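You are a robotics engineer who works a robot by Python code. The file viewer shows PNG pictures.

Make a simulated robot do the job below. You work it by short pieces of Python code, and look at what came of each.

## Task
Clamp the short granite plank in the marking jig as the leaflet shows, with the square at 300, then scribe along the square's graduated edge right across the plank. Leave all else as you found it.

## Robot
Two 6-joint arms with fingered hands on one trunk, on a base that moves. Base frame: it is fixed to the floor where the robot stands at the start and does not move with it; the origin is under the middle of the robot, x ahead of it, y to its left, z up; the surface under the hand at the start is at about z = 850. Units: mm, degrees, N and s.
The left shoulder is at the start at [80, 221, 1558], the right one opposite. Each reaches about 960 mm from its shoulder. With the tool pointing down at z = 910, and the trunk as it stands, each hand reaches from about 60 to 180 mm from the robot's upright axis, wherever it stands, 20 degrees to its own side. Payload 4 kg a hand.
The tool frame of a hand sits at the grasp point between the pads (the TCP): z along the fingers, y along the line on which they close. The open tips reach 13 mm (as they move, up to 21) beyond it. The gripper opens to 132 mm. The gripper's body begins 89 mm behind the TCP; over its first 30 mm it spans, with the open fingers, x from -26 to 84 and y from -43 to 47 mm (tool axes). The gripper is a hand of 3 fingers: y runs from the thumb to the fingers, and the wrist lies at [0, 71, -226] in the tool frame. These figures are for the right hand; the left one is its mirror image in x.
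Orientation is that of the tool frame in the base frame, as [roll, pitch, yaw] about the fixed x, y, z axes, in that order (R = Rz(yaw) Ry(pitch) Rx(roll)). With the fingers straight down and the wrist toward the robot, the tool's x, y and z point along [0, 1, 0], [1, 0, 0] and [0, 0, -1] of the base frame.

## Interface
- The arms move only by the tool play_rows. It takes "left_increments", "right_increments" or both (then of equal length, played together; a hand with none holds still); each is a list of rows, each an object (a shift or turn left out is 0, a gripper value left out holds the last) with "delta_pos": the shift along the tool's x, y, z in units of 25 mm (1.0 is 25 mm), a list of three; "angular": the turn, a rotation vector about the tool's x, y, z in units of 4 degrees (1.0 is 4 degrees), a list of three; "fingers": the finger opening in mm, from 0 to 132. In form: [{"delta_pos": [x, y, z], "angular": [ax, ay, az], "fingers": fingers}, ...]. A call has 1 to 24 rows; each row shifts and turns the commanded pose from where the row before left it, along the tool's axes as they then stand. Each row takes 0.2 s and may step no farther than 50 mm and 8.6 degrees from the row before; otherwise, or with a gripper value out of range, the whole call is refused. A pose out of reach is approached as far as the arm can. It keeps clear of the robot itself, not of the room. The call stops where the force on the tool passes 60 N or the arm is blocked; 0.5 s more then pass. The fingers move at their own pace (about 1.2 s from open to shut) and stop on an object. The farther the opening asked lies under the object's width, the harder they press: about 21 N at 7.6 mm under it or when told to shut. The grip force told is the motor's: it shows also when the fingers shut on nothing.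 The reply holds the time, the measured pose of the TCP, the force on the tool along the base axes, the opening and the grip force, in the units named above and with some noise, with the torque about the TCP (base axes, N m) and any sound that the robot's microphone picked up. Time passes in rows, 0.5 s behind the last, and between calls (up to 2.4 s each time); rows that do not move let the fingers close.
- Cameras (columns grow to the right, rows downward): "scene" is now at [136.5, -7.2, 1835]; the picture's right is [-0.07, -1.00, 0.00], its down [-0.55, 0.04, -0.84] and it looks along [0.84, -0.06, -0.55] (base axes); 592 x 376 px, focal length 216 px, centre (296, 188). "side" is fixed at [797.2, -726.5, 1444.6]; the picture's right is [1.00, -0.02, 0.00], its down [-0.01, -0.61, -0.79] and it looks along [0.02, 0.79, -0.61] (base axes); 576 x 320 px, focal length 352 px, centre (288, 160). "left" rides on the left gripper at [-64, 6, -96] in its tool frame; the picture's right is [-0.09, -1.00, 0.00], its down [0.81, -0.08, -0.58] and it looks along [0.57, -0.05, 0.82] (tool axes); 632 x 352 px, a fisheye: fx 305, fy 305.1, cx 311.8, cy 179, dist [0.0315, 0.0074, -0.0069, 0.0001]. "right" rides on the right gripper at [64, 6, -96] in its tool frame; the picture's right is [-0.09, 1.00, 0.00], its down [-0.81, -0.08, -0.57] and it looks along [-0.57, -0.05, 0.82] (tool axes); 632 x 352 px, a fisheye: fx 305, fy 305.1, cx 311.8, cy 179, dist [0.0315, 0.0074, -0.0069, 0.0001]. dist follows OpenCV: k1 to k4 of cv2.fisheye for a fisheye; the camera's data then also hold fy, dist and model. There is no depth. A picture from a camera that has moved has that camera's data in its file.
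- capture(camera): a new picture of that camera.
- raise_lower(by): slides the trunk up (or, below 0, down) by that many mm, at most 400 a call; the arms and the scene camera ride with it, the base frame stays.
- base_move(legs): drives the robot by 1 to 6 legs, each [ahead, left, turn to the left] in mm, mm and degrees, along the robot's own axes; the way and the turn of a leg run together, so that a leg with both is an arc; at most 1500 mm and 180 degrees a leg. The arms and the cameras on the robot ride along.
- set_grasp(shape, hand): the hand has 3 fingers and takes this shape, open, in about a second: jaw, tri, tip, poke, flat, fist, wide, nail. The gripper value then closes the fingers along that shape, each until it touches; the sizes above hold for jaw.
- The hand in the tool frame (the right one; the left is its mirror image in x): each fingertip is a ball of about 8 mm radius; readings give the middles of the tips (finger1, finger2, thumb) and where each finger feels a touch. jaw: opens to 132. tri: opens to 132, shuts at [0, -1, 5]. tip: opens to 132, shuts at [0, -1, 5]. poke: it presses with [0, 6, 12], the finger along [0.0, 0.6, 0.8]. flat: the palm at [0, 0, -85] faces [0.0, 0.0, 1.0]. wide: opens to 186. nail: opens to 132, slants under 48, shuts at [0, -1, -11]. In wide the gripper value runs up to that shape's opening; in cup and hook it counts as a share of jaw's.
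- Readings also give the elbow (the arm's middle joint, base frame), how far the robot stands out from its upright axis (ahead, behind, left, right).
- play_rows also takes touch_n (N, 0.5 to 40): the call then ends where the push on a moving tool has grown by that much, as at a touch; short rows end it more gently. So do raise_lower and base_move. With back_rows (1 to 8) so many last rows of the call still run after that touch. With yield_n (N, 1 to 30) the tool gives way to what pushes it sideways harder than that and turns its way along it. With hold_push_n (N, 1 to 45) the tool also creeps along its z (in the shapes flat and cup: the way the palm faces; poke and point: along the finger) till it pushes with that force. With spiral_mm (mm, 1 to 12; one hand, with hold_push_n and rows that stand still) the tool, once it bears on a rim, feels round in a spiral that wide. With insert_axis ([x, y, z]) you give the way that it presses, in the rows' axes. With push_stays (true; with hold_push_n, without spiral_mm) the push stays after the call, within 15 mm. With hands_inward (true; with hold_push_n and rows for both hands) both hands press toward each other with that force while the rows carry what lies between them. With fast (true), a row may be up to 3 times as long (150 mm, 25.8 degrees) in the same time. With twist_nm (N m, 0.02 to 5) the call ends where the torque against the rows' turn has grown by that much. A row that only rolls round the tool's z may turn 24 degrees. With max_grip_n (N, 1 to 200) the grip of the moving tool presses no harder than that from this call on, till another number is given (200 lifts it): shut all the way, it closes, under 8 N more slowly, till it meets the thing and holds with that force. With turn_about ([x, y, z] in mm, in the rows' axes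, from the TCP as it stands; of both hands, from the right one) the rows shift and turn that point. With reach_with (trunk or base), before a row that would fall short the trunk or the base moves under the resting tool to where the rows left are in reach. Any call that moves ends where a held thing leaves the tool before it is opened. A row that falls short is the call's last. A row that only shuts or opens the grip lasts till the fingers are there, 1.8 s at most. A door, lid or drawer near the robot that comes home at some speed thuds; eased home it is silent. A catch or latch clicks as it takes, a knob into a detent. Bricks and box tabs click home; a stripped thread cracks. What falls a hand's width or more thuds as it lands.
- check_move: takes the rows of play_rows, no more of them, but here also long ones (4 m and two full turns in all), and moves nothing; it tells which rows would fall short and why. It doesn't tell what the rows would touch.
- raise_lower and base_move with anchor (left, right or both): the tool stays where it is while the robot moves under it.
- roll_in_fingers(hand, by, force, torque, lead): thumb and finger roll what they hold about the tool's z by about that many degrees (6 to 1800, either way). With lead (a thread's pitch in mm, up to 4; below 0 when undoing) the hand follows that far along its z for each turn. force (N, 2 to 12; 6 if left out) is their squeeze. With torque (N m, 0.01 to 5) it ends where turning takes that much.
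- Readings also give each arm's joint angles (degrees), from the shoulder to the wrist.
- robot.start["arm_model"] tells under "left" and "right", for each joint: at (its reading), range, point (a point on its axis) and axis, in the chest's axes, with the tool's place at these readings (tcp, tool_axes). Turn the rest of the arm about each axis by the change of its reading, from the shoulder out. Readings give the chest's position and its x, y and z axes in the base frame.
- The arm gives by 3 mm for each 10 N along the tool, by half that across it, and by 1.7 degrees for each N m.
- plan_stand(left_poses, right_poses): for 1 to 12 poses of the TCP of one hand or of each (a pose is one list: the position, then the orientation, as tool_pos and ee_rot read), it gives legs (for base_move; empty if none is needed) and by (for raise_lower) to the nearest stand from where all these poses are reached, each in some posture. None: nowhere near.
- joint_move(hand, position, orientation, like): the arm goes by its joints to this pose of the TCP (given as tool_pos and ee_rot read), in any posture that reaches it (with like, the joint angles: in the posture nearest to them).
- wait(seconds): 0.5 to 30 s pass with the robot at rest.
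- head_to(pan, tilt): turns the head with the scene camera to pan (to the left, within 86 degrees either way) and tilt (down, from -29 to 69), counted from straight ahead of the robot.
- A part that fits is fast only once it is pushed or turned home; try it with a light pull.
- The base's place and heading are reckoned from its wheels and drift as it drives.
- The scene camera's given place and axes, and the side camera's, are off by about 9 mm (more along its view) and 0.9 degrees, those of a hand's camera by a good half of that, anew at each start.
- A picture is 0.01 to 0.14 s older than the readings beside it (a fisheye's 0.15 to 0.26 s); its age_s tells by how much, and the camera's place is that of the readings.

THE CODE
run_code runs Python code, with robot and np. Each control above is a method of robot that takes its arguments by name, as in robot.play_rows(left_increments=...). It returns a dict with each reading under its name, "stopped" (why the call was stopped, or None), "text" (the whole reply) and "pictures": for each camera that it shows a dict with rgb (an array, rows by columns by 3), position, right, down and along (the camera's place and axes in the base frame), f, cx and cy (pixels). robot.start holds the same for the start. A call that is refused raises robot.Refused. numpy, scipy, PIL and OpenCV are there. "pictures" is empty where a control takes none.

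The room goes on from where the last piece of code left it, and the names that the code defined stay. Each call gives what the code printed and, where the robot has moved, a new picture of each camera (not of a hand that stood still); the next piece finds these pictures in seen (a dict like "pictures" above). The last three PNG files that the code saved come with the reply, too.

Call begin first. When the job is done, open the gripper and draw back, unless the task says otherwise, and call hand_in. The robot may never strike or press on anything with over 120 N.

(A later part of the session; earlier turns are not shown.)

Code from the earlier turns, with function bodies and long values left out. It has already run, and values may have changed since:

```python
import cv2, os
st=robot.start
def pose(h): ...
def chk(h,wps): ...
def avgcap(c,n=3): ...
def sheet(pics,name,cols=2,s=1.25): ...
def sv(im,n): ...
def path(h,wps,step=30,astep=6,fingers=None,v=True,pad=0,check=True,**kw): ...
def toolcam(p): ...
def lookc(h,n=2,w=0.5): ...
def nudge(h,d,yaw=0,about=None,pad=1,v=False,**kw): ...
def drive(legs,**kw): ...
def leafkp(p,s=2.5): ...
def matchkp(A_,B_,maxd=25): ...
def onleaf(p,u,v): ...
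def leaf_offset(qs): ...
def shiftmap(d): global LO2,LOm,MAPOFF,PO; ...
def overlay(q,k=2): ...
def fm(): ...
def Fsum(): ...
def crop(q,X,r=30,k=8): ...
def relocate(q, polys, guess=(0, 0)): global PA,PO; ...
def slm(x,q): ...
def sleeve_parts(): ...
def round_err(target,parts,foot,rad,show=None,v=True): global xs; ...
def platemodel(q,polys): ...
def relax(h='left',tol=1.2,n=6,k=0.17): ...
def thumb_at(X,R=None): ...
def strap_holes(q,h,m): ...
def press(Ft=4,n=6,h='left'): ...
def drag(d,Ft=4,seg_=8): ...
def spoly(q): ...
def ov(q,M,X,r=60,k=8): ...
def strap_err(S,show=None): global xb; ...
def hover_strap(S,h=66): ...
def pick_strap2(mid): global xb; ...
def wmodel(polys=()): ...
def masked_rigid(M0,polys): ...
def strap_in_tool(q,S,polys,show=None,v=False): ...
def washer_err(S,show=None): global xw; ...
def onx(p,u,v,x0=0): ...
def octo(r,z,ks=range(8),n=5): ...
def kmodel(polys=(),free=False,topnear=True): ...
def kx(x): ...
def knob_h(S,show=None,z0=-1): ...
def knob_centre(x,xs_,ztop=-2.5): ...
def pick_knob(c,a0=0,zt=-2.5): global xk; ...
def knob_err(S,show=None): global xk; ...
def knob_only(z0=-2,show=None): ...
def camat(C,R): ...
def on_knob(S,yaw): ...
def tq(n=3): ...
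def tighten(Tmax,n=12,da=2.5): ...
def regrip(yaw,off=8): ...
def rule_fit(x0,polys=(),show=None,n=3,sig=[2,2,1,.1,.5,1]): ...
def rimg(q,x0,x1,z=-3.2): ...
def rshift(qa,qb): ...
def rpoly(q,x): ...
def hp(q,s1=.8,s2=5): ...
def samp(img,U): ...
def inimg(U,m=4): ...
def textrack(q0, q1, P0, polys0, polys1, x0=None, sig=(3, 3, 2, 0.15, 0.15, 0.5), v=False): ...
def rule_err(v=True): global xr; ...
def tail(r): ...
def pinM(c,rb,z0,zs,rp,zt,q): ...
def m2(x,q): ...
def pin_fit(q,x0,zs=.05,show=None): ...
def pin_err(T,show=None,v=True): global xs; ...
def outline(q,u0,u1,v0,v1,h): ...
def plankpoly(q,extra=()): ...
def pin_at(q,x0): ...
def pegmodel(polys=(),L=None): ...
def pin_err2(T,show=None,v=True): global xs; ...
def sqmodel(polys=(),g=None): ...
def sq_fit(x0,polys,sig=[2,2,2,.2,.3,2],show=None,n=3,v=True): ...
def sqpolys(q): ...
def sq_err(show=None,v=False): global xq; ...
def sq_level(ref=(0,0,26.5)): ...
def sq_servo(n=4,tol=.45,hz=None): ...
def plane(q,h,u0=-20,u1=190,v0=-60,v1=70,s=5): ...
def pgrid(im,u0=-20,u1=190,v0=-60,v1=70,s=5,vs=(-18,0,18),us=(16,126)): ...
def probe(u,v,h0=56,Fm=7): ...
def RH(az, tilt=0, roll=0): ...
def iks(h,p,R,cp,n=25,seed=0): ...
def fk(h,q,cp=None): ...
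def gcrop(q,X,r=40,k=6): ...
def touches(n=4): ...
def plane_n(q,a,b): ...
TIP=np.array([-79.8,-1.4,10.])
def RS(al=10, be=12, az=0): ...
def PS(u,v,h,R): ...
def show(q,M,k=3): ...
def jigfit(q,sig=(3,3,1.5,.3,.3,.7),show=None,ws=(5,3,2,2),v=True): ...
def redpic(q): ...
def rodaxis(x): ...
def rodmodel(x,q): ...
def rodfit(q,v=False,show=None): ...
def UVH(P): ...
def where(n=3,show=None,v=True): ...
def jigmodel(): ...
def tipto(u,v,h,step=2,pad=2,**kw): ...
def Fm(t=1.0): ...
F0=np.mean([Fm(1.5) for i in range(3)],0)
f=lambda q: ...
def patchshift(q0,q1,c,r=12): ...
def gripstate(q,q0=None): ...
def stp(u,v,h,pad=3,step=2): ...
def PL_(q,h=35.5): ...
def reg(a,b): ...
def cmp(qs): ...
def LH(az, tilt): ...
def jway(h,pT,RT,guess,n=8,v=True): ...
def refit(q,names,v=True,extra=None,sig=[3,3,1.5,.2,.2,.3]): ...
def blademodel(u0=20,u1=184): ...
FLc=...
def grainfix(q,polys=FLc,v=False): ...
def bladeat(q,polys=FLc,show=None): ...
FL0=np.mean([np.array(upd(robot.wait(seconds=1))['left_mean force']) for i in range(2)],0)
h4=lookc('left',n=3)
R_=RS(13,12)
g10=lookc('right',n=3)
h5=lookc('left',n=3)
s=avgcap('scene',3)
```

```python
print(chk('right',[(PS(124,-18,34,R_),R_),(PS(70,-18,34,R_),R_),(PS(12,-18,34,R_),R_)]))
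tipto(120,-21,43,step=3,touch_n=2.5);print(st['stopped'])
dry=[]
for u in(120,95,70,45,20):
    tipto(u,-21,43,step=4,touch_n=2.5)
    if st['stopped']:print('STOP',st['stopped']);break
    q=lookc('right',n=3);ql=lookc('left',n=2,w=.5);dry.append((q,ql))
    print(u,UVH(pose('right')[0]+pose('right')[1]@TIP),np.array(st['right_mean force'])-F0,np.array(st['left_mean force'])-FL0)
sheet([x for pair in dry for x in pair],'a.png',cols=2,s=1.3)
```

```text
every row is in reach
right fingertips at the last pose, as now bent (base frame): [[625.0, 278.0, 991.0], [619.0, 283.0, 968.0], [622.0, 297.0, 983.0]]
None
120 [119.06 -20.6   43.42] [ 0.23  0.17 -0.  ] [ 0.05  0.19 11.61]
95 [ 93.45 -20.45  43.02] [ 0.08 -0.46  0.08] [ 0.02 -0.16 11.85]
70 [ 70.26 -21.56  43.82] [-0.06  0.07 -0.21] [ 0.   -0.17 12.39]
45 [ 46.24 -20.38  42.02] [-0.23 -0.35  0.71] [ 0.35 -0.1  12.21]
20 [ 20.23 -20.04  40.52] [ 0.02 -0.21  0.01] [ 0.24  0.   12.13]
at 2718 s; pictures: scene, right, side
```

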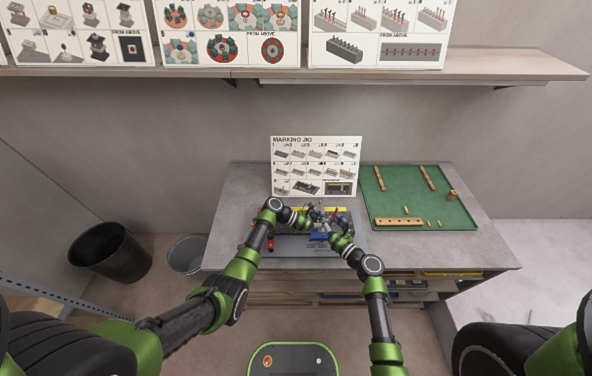

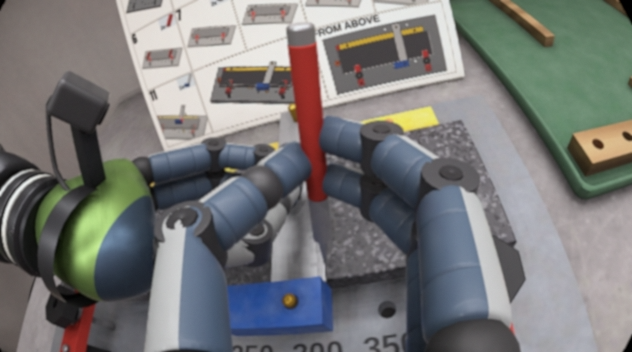

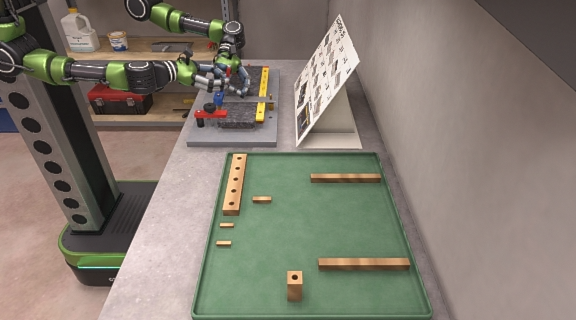

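```python
sheet([x for pair in dry for x in pair],'e.png',cols=2,s=1.3)
sv(np.hstack([gcrop(toolcam(q),TIP,r=32,k=6) for q,ql in dry]),'f.png')
```

```text
at 2718 s; pictures: f.png
```

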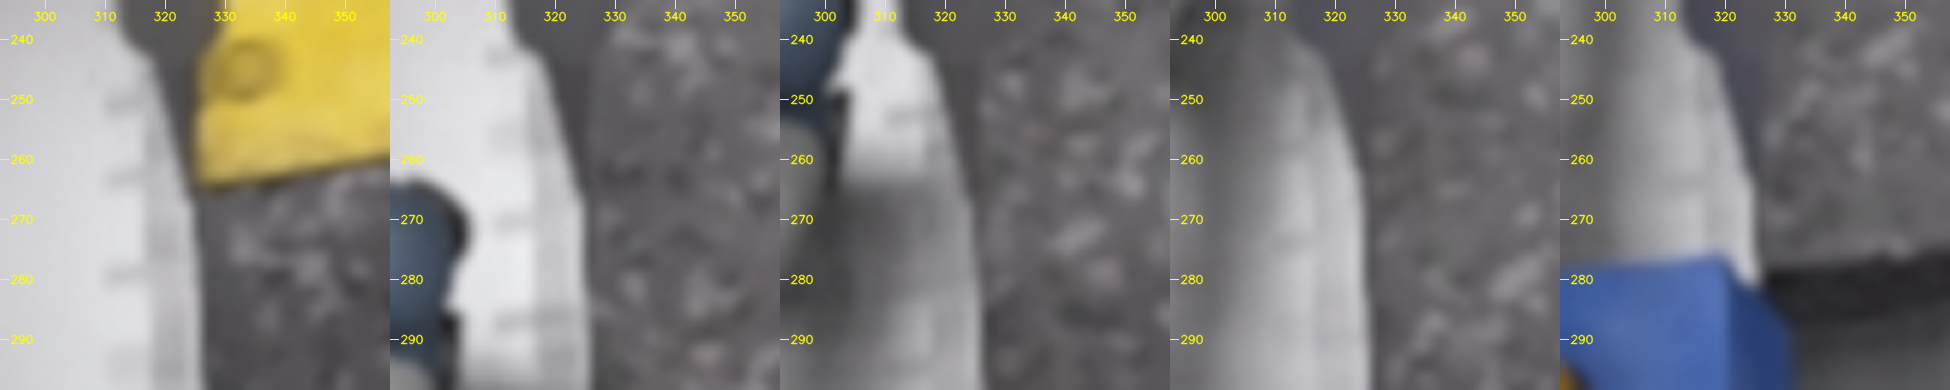

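```python
tipto(126,-21.5,44,step=6,touch_n=2.5);print(st['stopped'])
tipto(123.5,-21,39,step=1.5)
h=39.
for i in range(10):
    h-=0.7;F=stp(123.5,-21,h,pad=4)
    if F[2]>0.8:break
def both(n=3,r=36,k=10):
    q=lookc('right',n=n);ql=lookc('left',n=n);qc,x=bladeat(ql)
    P=pose('right')[0]+pose('right')[1]@TIP
    sv(np.hstack([gcrop(toolcam(q),TIP,r=r,k=k),gcrop(qc,P,r=r,k=k)]),'a.png');gripstate(q);print(rodfit(q),np.array(st['right_mean force'])-F0,np.array(st['left_mean force'])-FL0)
    return q,qc
g11,h6=both()
```

```text
None
(123.5, -21, 38.3) [123.95 -20.12  38.52] [-0.3  -0.01 -0.14] 
(123.5, -21, 37.6) [123.06 -20.93  38.52] [ 0.17 -0.16  0.17] 
(123.5, -21, 36.9) [123.06 -20.93  38.62] [-0.04 -0.04 -0.01] 
(123.5, -21, 36.2) [124.33 -19.31  37.32] [-0.05 -0.02 -0.01] 
(123.5, -21, 35.5) [124.33 -19.31  37.22] [-0.01 -0.02 -0.09] 
(123.5, -21, 34.8) [123.64 -19.92  35.12] [ 0.08 -0.25 -0.02] 
(123.5, -21, 34.1) [123.16 -20.83  34.92] [ 0.09 -0.22 -0.1 ] 
(123.5, -21, 33.4) [124.65 -20.    33.52] [ 0.13 -0.25  0.13] 
(123.5, -21, 32.7) [124.14 -19.91  32.02] [ 0.3  -0.4   1.88] 
blade near 0.91 far -0.04 cc 0.61 dpose [2.53 3.47 0.64]
{'f1': (-2.75, 0.5), 'f2': (-2.75, 0.5), 'th': (3.25, 1.25), 'cap': (-0.75, 1.0), 'ring': (-0.5, 0.5)}
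(array([ 3.26, -1.48,  6.59, -0.63, -2.37]), array([-80.68,  -1.35,  10.02])) [ 0.23 -0.29 -0.06] [ 0.3  -0.04 11.55]
at 2735 s; pictures: scene, right, side, a.png
```

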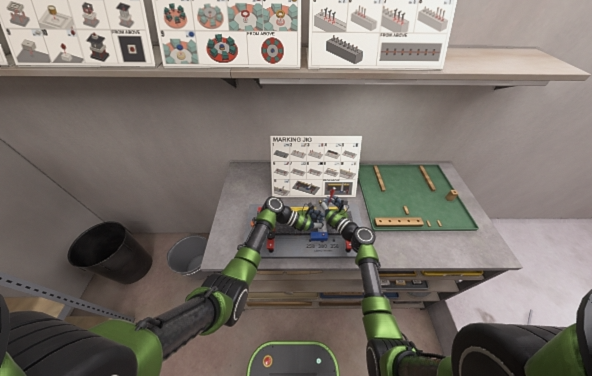

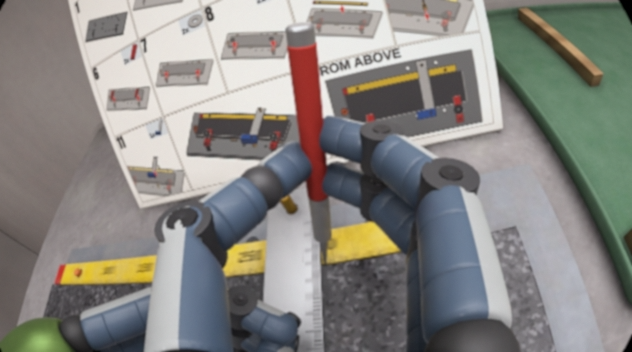

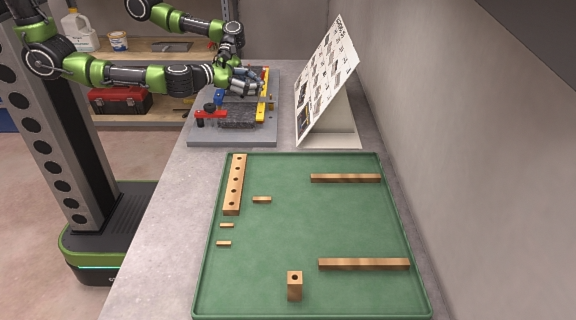

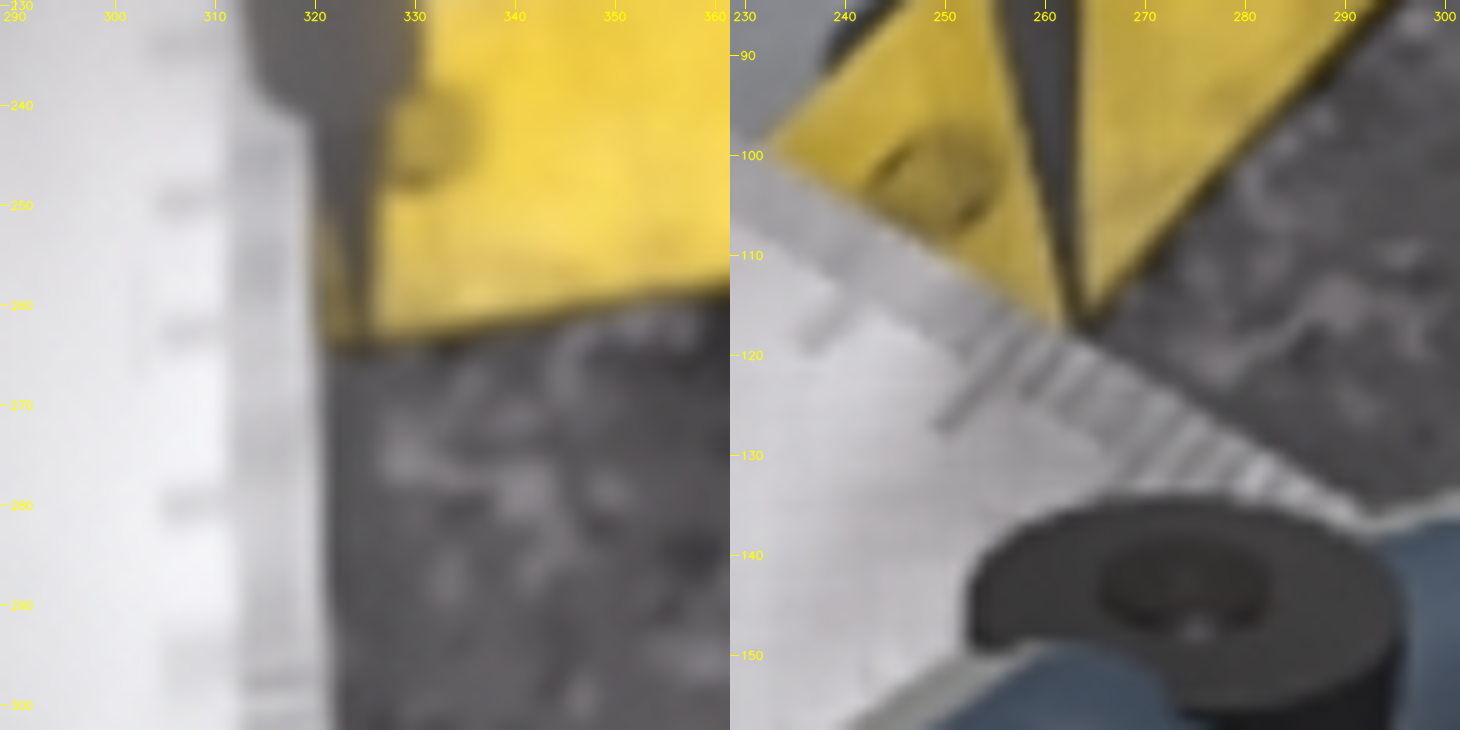

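```python
stp(123.5,-21,36.5);stp(122.2,-19.6,36.5)
h=36.5
for i in range(10):
    h-=0.6;F=stp(122.2,-19.6,h,pad=4)
    if F[2]>0.8:break
g12,h7=both()
```

```text
(123.5, -21, 36.5) [122.95 -20.53  35.82] [ 0.12 -0.54 -0.16] 
(122.2, -19.6, 36.5) [122.33 -19.34  36.22] [0.15 0.26 0.02] 
(122.2, -19.6, 35.9) [122.33 -19.34  36.22] [-0.03 -0.42 -0.12] 
(122.2, -19.6, 35.3) [124.42 -18.81  36.12] [ 0.03 -0.29 -0.23] 
(122.2, -19.6, 34.7) [123.13 -19.13  35.22] [-0.03 -0.09  0.16] 
(122.2, -19.6, 34.1) [123.22 -18.43  35.12] [ 0.05 -0.08 -0.13] 
(122.2, -19.6, 33.5) [123.09 -18.05  34.58] [ 0.44 -0.86  2.73] 
blade near 0.76 far 0.16 cc 0.57 dpose [2.54 3.28 0.18]
{'f1': (-2.75, 0.5), 'f2': (-2.5, 0.75), 'th': (3.25, 1.25), 'cap': (-1.25, -0.75), 'ring': (-0.25, 0.75)}
(array([ 3.73, -1.47,  6.21, -1.13, -1.58]), array([-80.24,  -0.6 ,   8.48])) [ 0.41 -1.45  2.93] [ 0.05 -0.4  11.48]
at 2744 s; pictures: scene, side, a.png
```

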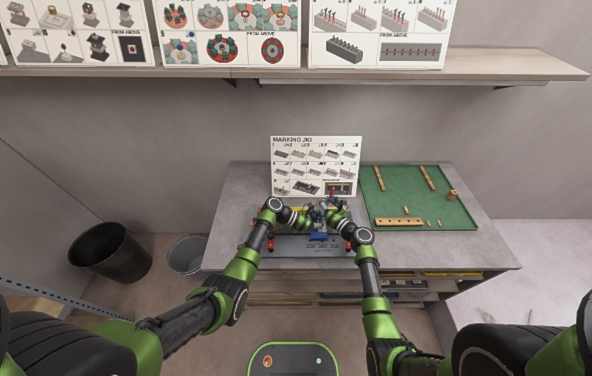

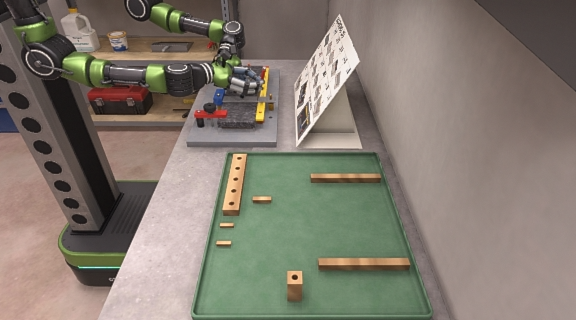

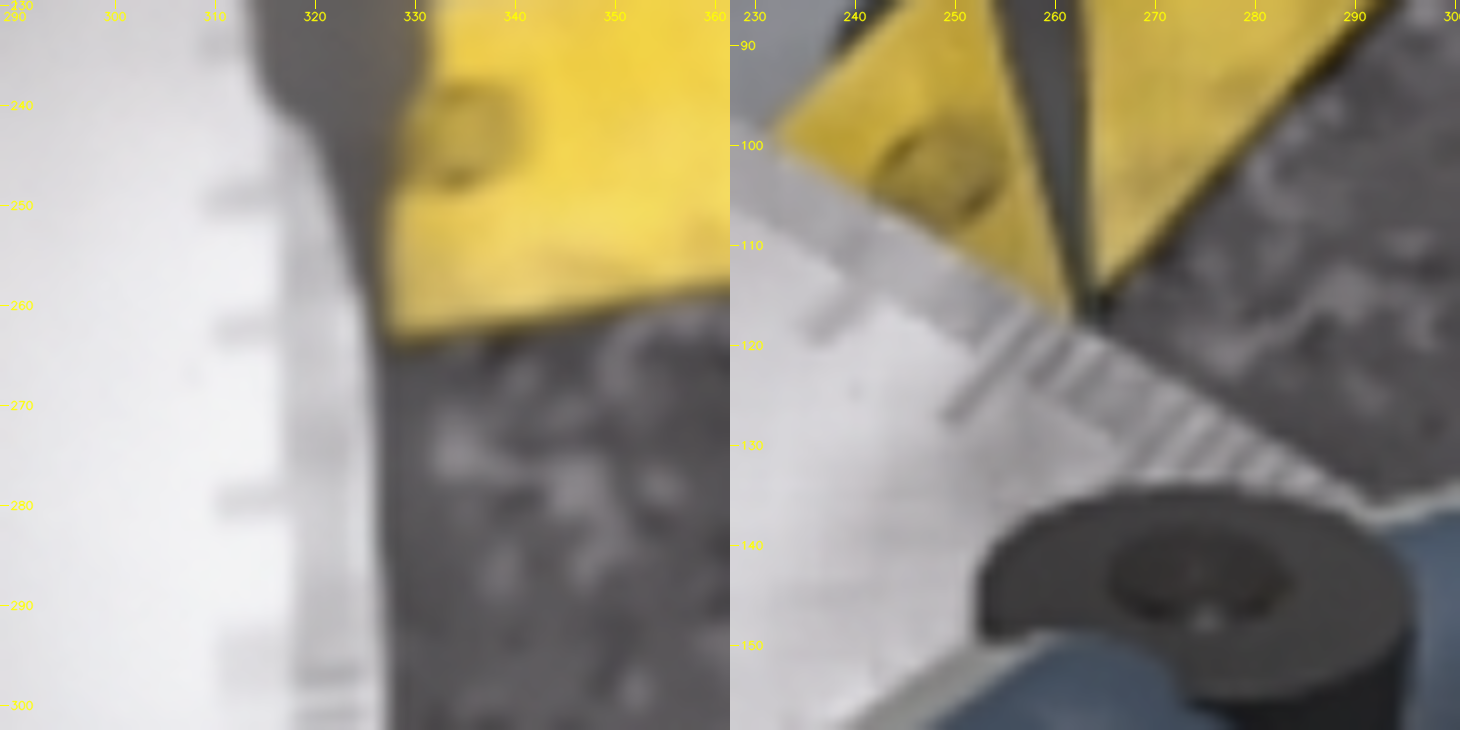

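```python
S=dict(u=122.2,v=-19.6,h=33.5);LOG=[]
def draw(u1,du=2.0,Fz=5.0,Fy=-1.2,stop_drop=False):
    while abs(S['u']-u1)>1e-6:
        S['u']+=np.clip(u1-S['u'],-du,du)
        tipto(S['u'],S['v'],S['h'],pad=3,step=1.01)
        F=np.array(st['right_mean force'])-F0;m=UVH(pose('right')[0]+pose('right')[1]@TIP);LOG.append((S['u'],S['v'],S['h'],*F))
        print('%.1f %.2f %.2f'%(S['u'],S['v'],S['h']),m,F,'L %.1f'%st['left_mean force'][2],st['right_grip_width'],st['stopped'] or '')
        if st['stopped'] or abs(F[0])>4 or F[2]>13 or abs(F[1])>4:print('HALT');return False
        if stop_drop:
            if F[2]<0.8:print('off the edge');return True
        else:
            S['h']+=np.clip((F[2]-Fz)*.12,-.4,.5);S['v']+=np.clip((F[1]-Fy)*.2,-.3,.25)
    return True
S['h']=33.0;stp(S['u'],S['v'],S['h'],pad=4)
draw(110,du=1.5)
g13,h8=both()
```

```text
(122.2, -19.6, 33.0) [123.09 -18.05  34.58] [ 0.79 -1.23  3.08] 
120.7 -19.60 33.00 [120.89 -17.99  34.48] [ 1.05 -1.08  3.69] L 11.8 5.0 
119.2 -19.58 32.84 [122.08 -17.1   34.39] [ 0.95 -1.1   5.26] L 11.7 5.3 
117.7 -19.56 32.87 [119.93 -20.45  33.85] [ 1.2  -0.93  3.58] L 11.9 5.3 
116.2 -19.50 32.70 [116.74 -19.78  34.97] [ 1.72 -1.02  5.28] L 12.0 5.3 
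114.7 -19.47 32.74 [117.34 -19.77  34.87] [ 1.58 -0.6   5.09] L 11.7 5.3 
113.2 -19.35 32.75 [116.22 -19.19  33.99] [ 1.11 -0.89  5.23] L 11.8 5.3 
111.7 -19.28 32.77 [115.04 -18.79  34.69] [ 1.99 -1.43  5.97] L 11.6 4.9 
110.2 -19.33 32.89 [113.54 -20.64  35.29] [ 1.96 -1.66  6.13] L 11.7 4.9 
110.0 -19.42 33.02 [110.72 -17.67  36.29] [ 1.46 -1.24  5.85] L 11.7 4.9 
blade near 0.83 far 0.10 cc 0.49 dpose [2.45 3.37 0.83]
{'f1': (-2.5, 0.5), 'f2': (-2.5, 0.5), 'th': (3.25, 1.0), 'cap': (-1.5, 4.5), 'ring': (-0.75, -2.5)}
(array([ 3.84, -1.39,  6.31, -0.67, -7.7 ]), array([-79.42,  -1.21,  17.46])) [ 1.69 -0.89  6.06] [ 0.24  0.02 11.32]
at 2756 s; pictures: scene, right, side, a.png
```

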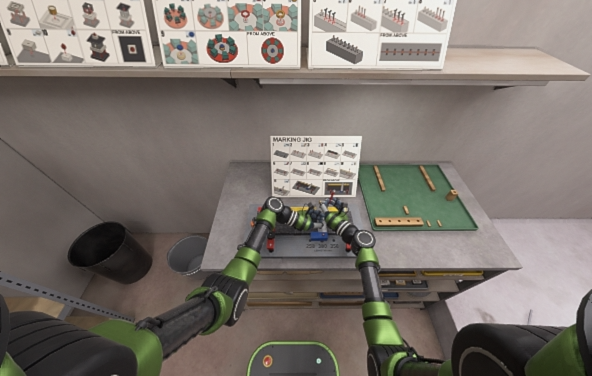

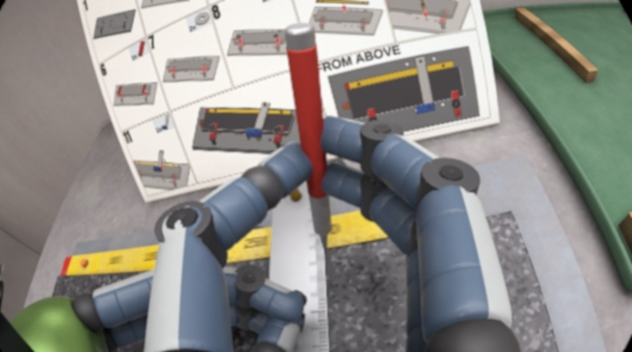

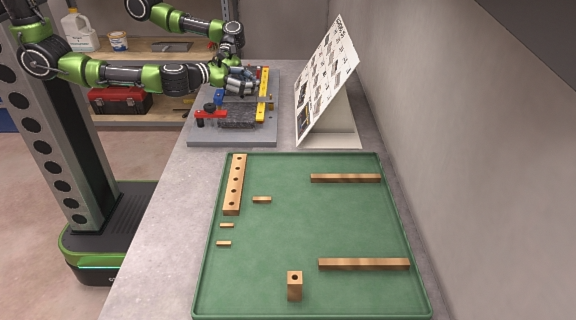

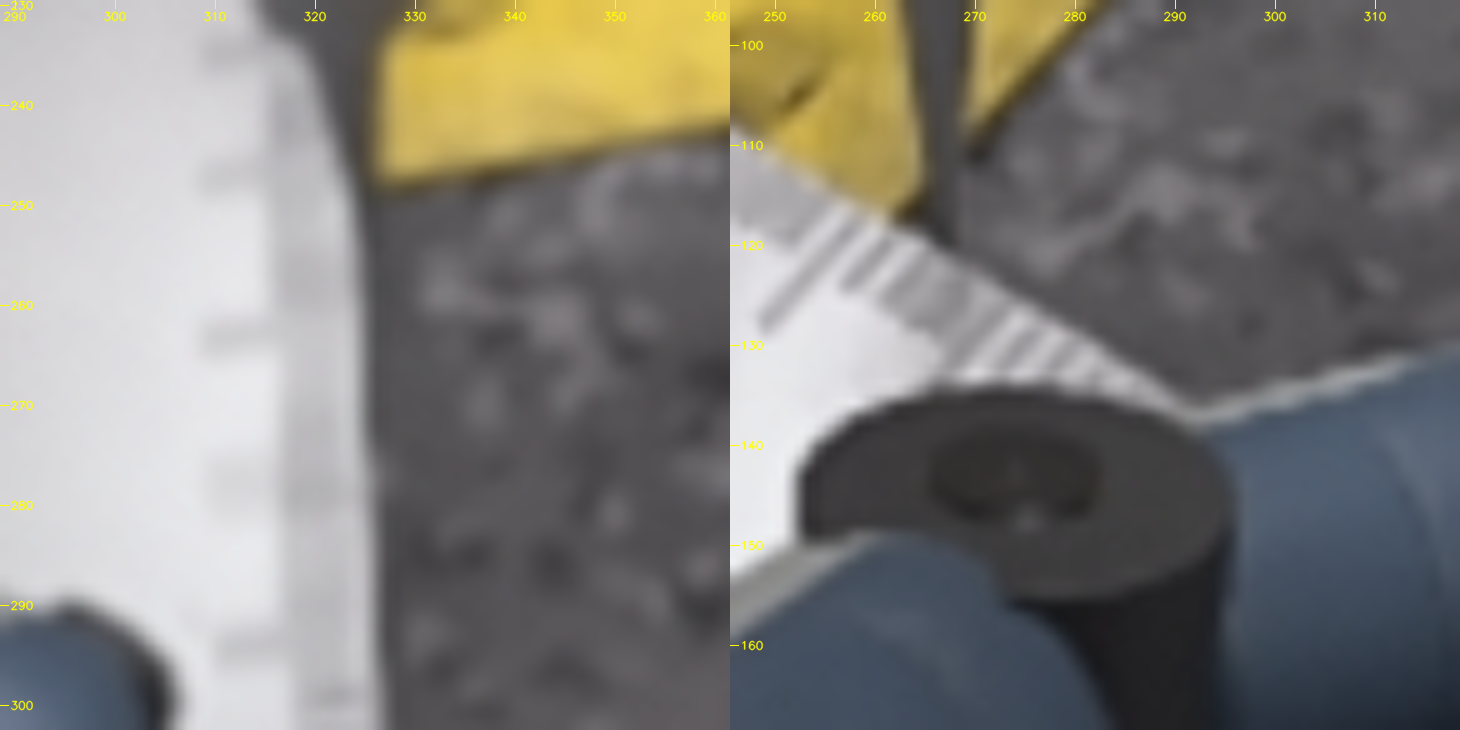

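```python
print(Fm(2)-F0,rodfit(lookc('right',n=2)))
for i in range(7):
    S['u']+=1.5;F=stp(S['u'],S['v'],S['h'],pad=3)
    q=lookc('right',n=2);xr,t=rodfit(q);print('   ',xr,t)
    S['h']+=np.clip((F[2]-4.5)*.12,-.4,.4)
    if xr[4]>-2.6:break
g14,h9=both()
```

```text
[ 1.75 -1.47  6.12] (array([ 3.93, -1.39,  6.03, -0.64, -7.67]), array([-79.34,  -1.26,  17.14]))
(np.float64(111.5), np.float64(-19.4), np.float64(33.1)) [113.66 -20.11  34.32] [ 1.14 -1.13  5.3 ] 
    [ 3.74 -1.36  6.45 -0.14 -5.52] [-79.89  -1.94  14.47]
(np.float64(113.0), np.float64(-19.4), np.float64(33.2)) [116.36 -18.04  33.92] [ 1.24 -1.29  5.44] 
    [ 3.76 -1.35  6.49 -0.33 -4.26] [-80.03  -1.66  12.67]
(np.float64(114.5), np.float64(-19.4), np.float64(33.3)) [115.95 -19.37  34.32] [ 1.23 -1.58  4.68] 
    [ 3.64 -1.33  6.76  0.08 -3.  ] [-80.26  -2.24  11.1 ]
(np.float64(116.0), np.float64(-19.4), np.float64(33.4)) [118.25 -19.15  33.22] [ 0.71 -1.32  3.77] 
    [ 3.64 -1.3   6.68 -0.31 -2.35] [-80.31  -1.63  10.08]
blade near 0.73 far 0.64 cc 0.50 dpose [2.55 3.25 0.19]
{'f1': (-2.0, 0.5), 'f2': (-2.25, 0.25), 'th': (3.25, 1.25), 'cap': (1.75, -0.5), 'ring': (-0.75, -0.25)}
(array([ 3.68, -1.29,  6.59, -0.28, -2.37]), array([-80.27,  -1.67,  10.02])) [ 1.21 -1.55  3.08] [-0.12 -0.26 12.03]
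at 2765 s; pictures: scene, right, side, a.png
```

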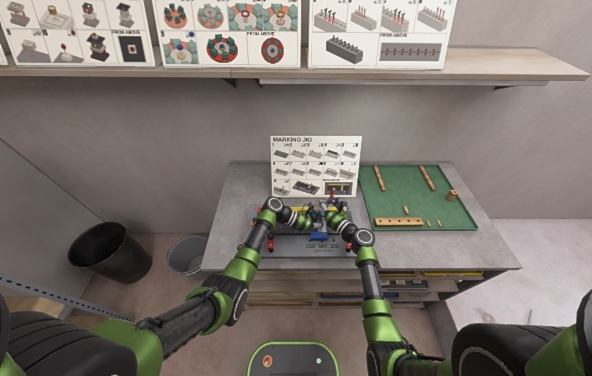

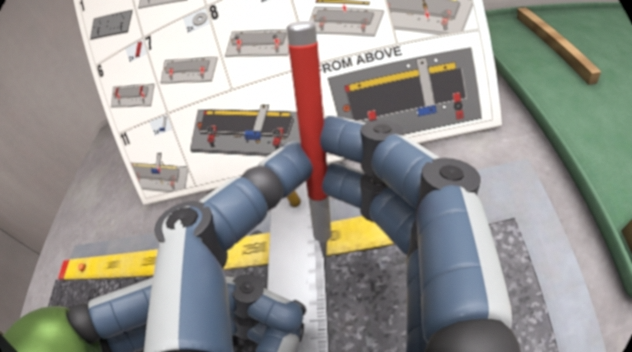

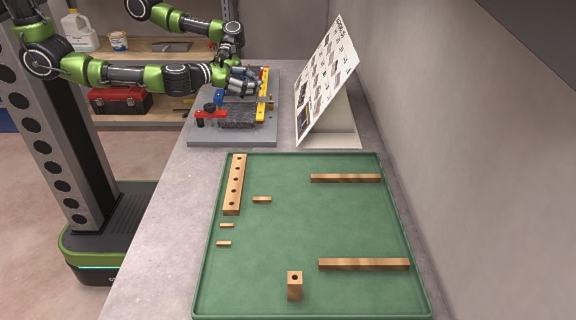

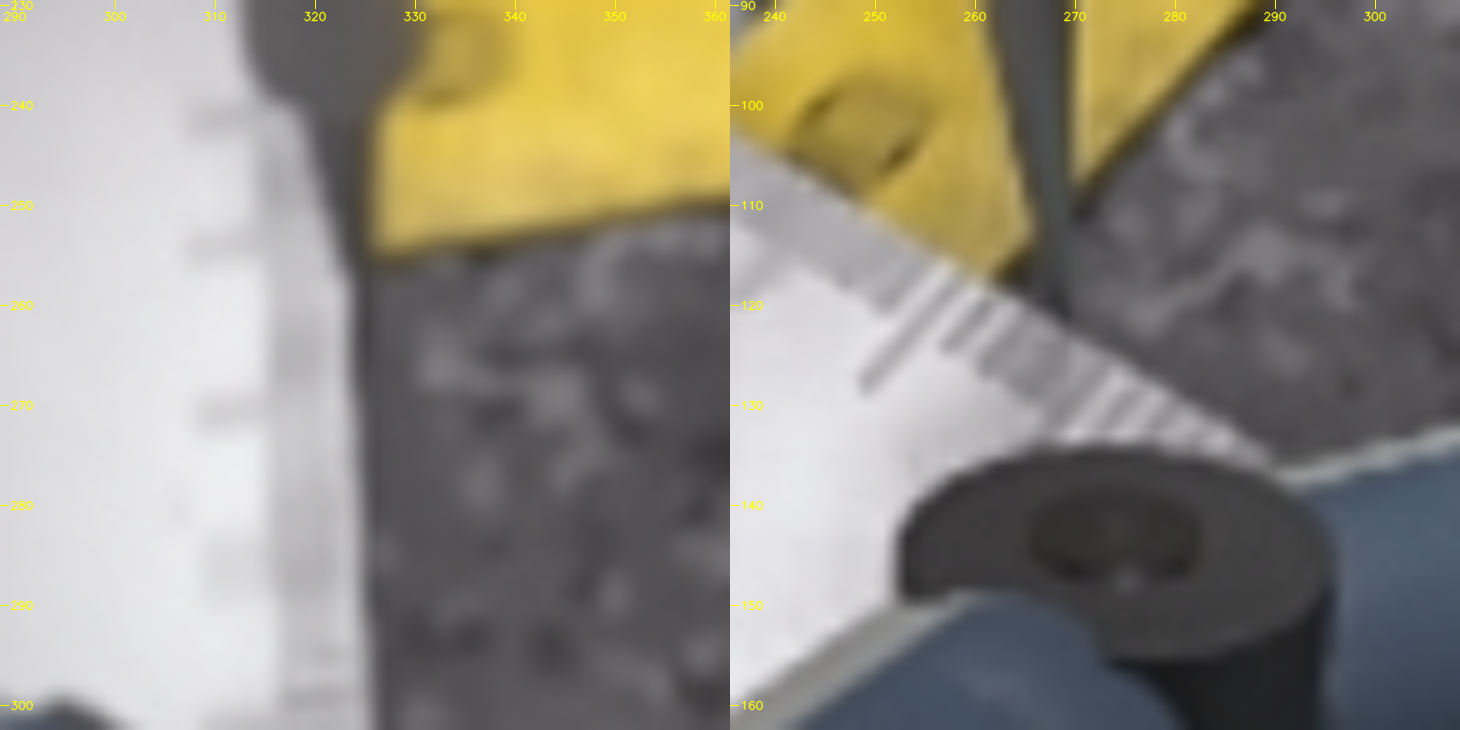

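```python
stp(116.5,-20.8,36);stp(118,-23,43)
R_=RS(18,9);tipto(121,-23,44,step=3);
ql=lookc('left',n=3);qc,x=bladeat(ql)
FLr=FLc+[np.array([[235,0],[632,0],[632,140],[500,130],[470,60],[300,125],[250,125]],np.float32)]
qc,x=bladeat(ql,FLr)
sv(cv2.resize(ql['rgb'],None,fx=2.5,fy=2.5,interpolation=cv2.INTER_CUBIC),'a.png')
```

```text
(116.5, -20.8, 36) [117.64 -19.27  33.55] [ 0.16 -0.82  0.66] 
(118, -23, 43) [120.19 -21.63  42.75] [-0.22  0.06  0.04] 
blade near 0.75 far 0.49 cc 0.96 dpose [2.55 3.4  0.61]
blade near 0.79 far 0.52 cc 0.94 dpose [2.54 3.44 0.75]
at 2769 s; pictures: scene, right, side, a.png
```

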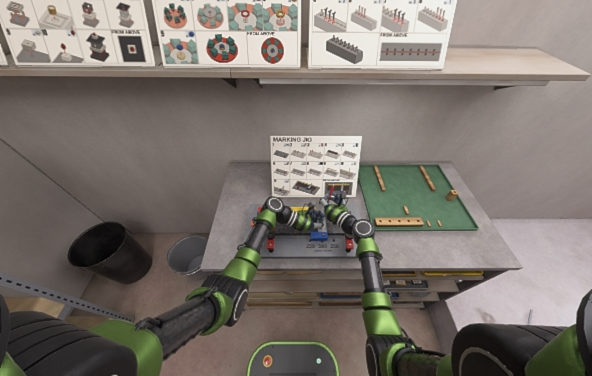

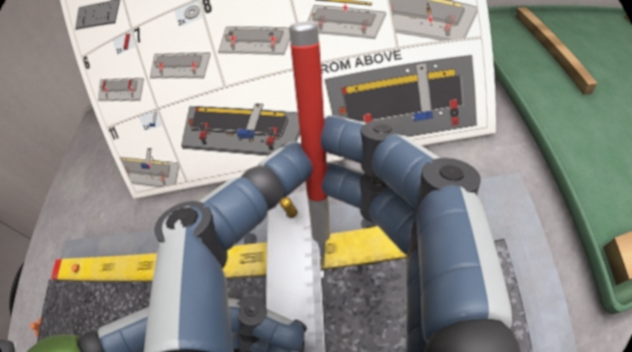

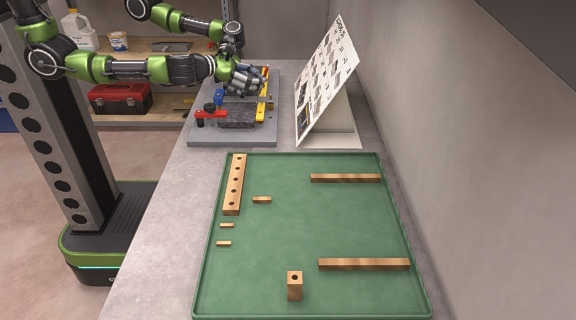

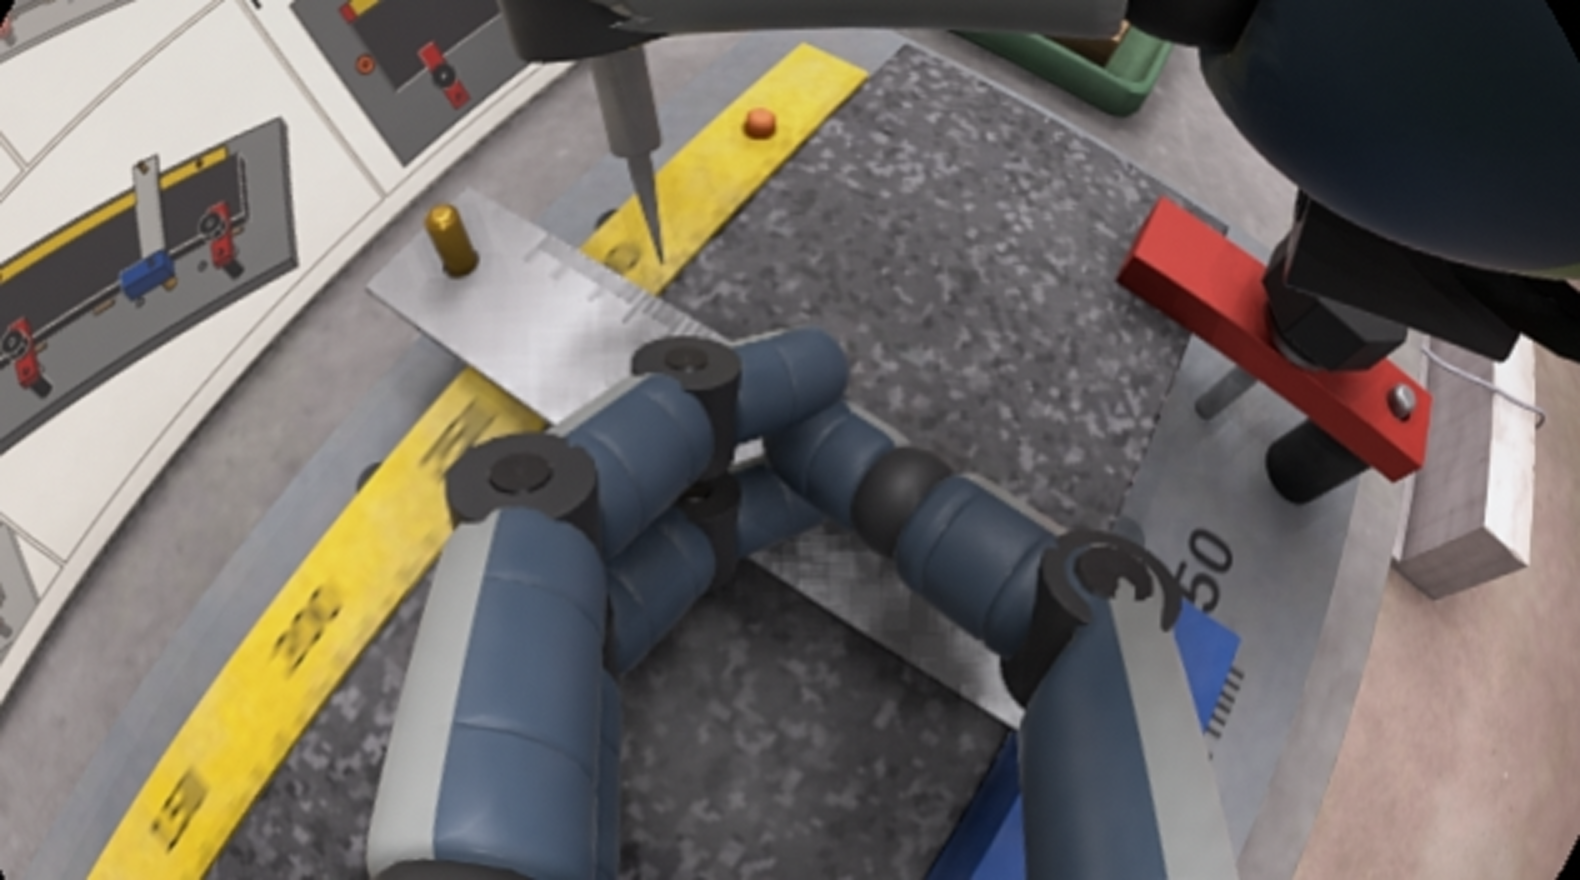

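```python
for i in range(8):
    F=Fm(.5)*0+np.array(st['left_mean force'])-FL0
    if F[2]>17:break
    nudge('left',[0,np.clip((F[1]-1.2)*.3,-.5,.3),-0.8],pad=3,check=False)
print(np.array(st['left_mean force'])-FL0,st['left_fingertips'])
ql=lookc('left',n=3);qc,x=bladeat(ql)
pl,Rl=qc['tp'],qc['tR']
Lp=[(pl+Rl@np.array(c,float),r) for c,r in(((-73,12,-105),24),((-12,2,4),9),((-12,22,-12),13),((-12,42,-45),15),((0,-24,-17),11),((0,-42,-48),14),((0,0,-115),46))]
for Rr,name in((RS(13,12),'old'),(RS(18,9),'new')):
    best=[]
    for u in range(10,130,5):
        p=PS(u,-19,34,Rr)
        for c,r in(((0,-9,4),9),((0,-24,-17),11),((0,-42,-48),14),((0,-34,-72),12),((0,0,-115),46),((-50,0,8),5),((-25,0,7),5),((70,3,-108),24)):
            X=p+Rr@np.array(c,float)
            best+= [(np.linalg.norm(X-Y)-r-r2,u,c,i) for i,(Y,r2) in enumerate(Lp)]
    best.sort();print(name,best[:3])
```

```text
!! off [3.47 1.32 5.4 ]
!! off [3.57 1.46 6.1 ]
!! off [3.47 2.76 6.9 ]
!! off [3.77 2.5  7.6 ]
!! off [3.97 2.44 8.4 ]
!! off [3.67 2.86 9.3 ]
!! off [ 3.77  3.36 10.  ]
[ 0.37  0.06 20.22] [[-13.1, 2.9, 4.3], [11.9, 0.1, 2.3], [-0.3, -1.1, 1.7]]
blade near 0.74 far 0.07 cc 0.97 dpose [3.6  2.92 3.22]
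old [(np.float64(5.976551668995633), 75, (-50, 0, 8), 1), (np.float64(6.40782944103254), 80, (-50, 0, 8), 1), (np.float64(6.776085547422788), 70, (-50, 0, 8), 1)]
new [(np.float64(4.523496973179924), 75, (-50, 0, 8), 1), (np.float64(4.721530703586307), 70, (-50, 0, 8), 1), (np.float64(5.640370881057347), 80, (-50, 0, 8), 1)]
at 2780 s; pictures: scene, side
```

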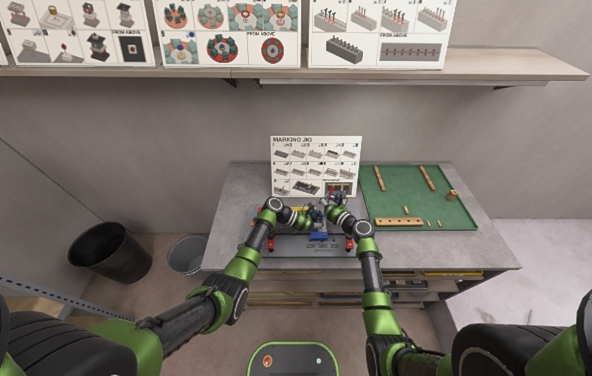

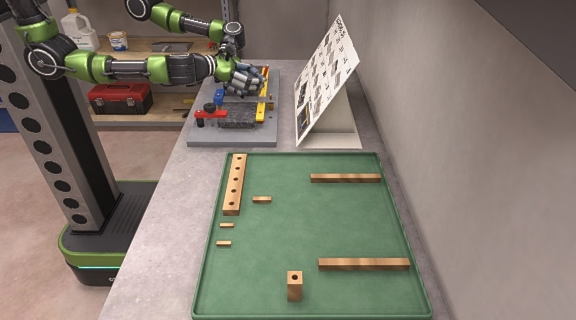

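```python
R_=RS(18,11);tipto(124,-22,42,step=2);tipto(122.6,-20.4,37.5,step=1.2)
h=37.5
for i in range(12):
    h-=0.6;F=stp(122.6,-20.0,h,pad=4)
    if F[2]>0.8:break
S.update(u=122.6,v=-20.0,h=h)
g15,h10=both()
```

```text
(122.6, -20.0, 36.9) [124.46 -20.35  36.48] [ 0.17  0.11 -0.07] 
(122.6, -20.0, 36.3) [123.25 -19.88  37.48] [-0.14  0.14 -0.16] 
(122.6, -20.0, 35.7) [122.95 -20.08  37.08] [ 0.41 -0.58  1.94] 
blade near 0.84 far 0.17 cc 0.86 dpose [3.5  3.06 2.99]
{'f1': (-2.0, 0.5), 'f2': (-2.25, 0.5), 'th': (3.5, 2.25), 'cap': (3.75, -0.25), 'ring': (-1.25, 0.25)}
(array([ 3.6 , -1.42,  6.41,  0.57, -2.37]), array([-80.34,  -3.04,   9.84])) [ 0.51 -0.19  1.87] [ 1.    0.03 19.91]
at 2787 s; pictures: scene, right, side, a.png
```

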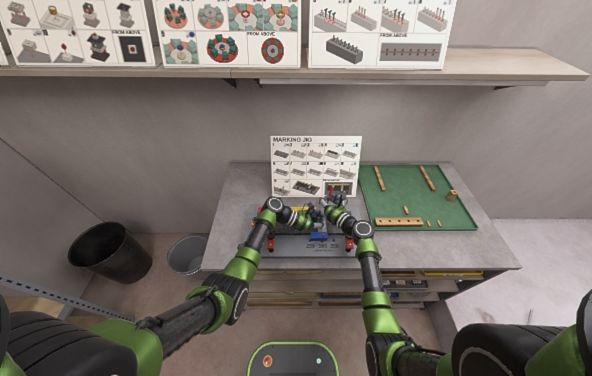

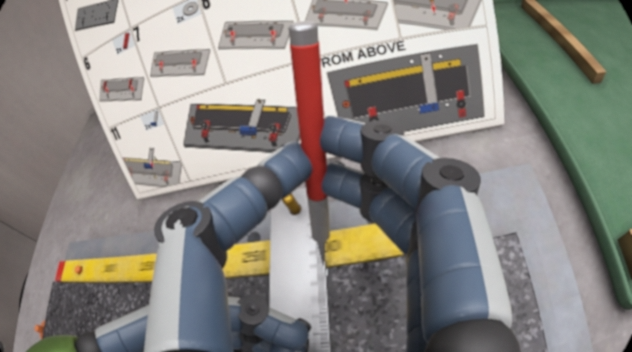

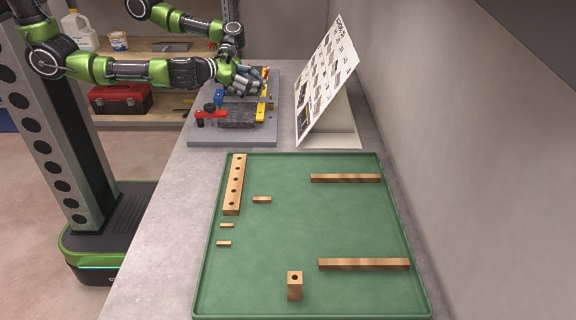

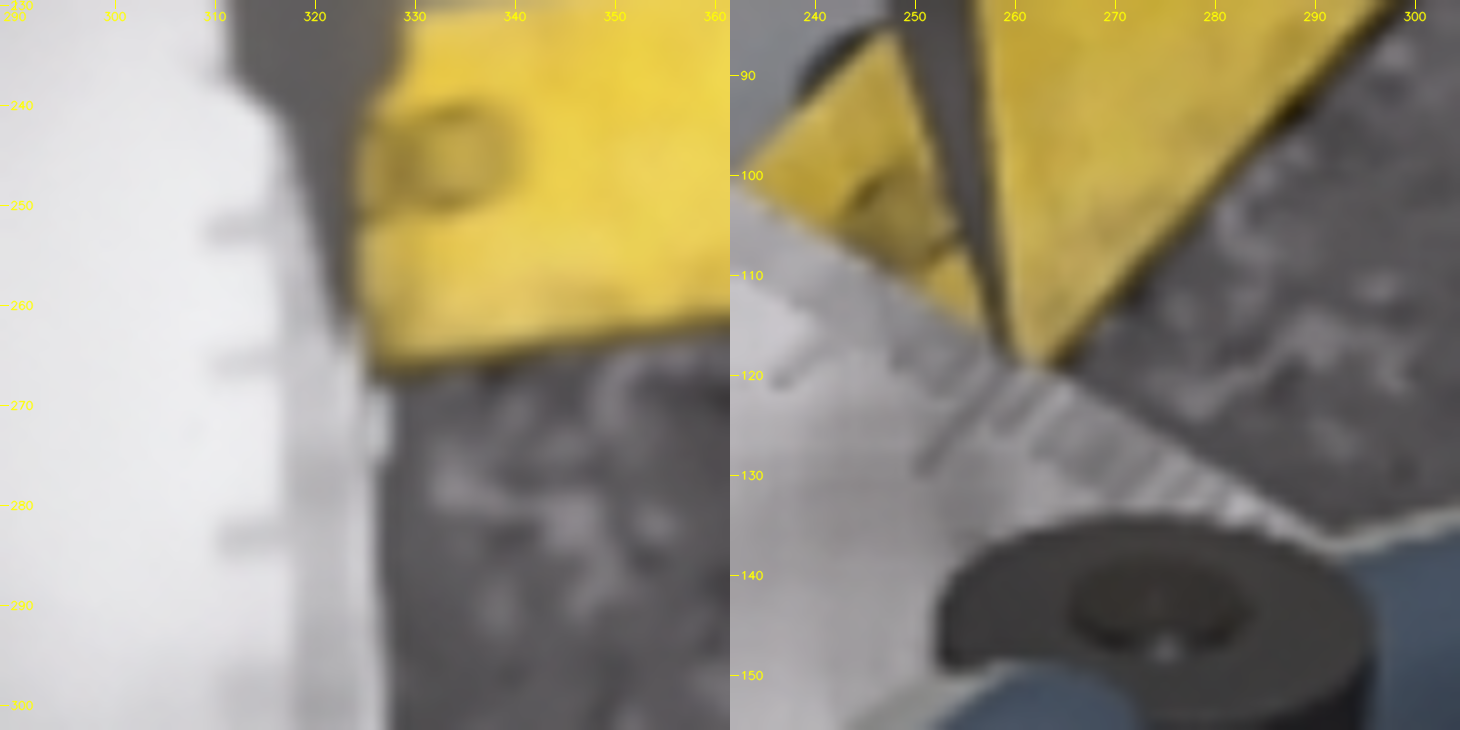

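```python
stp(122.6,-20.2,39.5);stp(122.6,-23.2,39.5);stp(121.4,-22.6,38)
q=lookc('right',n=3);print(rodfit(q));a=gcrop(toolcam(q),TIP,r=30,k=10)
h=38.
for i in range(12):
    h-=0.6;F=stp(121.4,-22.4,h,pad=4)
    if F[2]>0.8:break
S.update(u=121.4,v=-22.4,h=h)
g16,h11=both()
```

```text
(122.6, -20.2, 39.5) [124.96 -19.37  39.62] [-0.33 -0.25  0.19] 
(122.6, -23.2, 39.5) [123.88 -21.86  38.68] [-0.05 -0.14  0.01] 
(121.4, -22.6, 38) [123.46 -20.57  36.78] [0.24 0.25 0.18] 
(array([ 3.33, -1.43,  6.65,  0.17, -2.33]), array([-80.62,  -2.47,  10.02]))
(121.4, -22.4, 37.4) [122.36 -20.49  36.98] [ 0.38 -0.12  0.07] 
(121.4, -22.4, 36.8) [122.36 -20.49  36.98] [-0.24 -0.34 -0.  ] 
(121.4, -22.4, 36.2) [123.1  -21.7   36.52] [ 0.23 -0.17  0.23] 
(121.4, -22.4, 35.6) [123.3  -22.77  35.38] [-0.04 -0.15  0.26] 
(121.4, -22.4, 35.0) [123.3  -22.77  35.38] [-0.43 -0.13 -0.44] 
(121.4, -22.4, 34.4) [123.38 -21.87  34.48] [-0.38 -0.24  0.19] 
(121.4, -22.4, 33.8) [123.21 -22.    35.22] [-0.05 -0.29 -0.1 ] 
(121.4, -22.4, 33.2) [123.19 -22.08  34.78] [-0.02 -0.02 -0.08] 
(121.4, -22.4, 32.6) [122.68 -21.69  32.98] [ 0.   -0.24 -0.13] 
(121.4, -22.4, 32.0) [123.07 -21.18  32.58] [ 0.12 -0.2  -0.17] 
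(121.4, -22.4, 31.4) [124.38 -21.96  32.48] [-0.05  0.08  0.08] 
(121.4, -22.4, 30.8) [122.78 -21.88  31.18] [-0.14 -0.42 -0.04] 
blade near 0.55 far 0.17 cc 0.76 dpose [3.52 2.83 3.19]
{'f1': (-2.0, 0.5), 'f2': (-2.25, 0.25), 'th': (3.25, 2.25), 'cap': (1.0, 1.0), 'ring': (-1.0, 0.25)}
(array([ 3.3 , -1.4 ,  6.65, -0.17, -2.8 ]), array([-80.61,  -1.93,  10.7 ])) [-0.08 -0.16 -0.08] [-0.13 -0.3  20.38]
at 2806 s; pictures: scene, right, side, a.png
```

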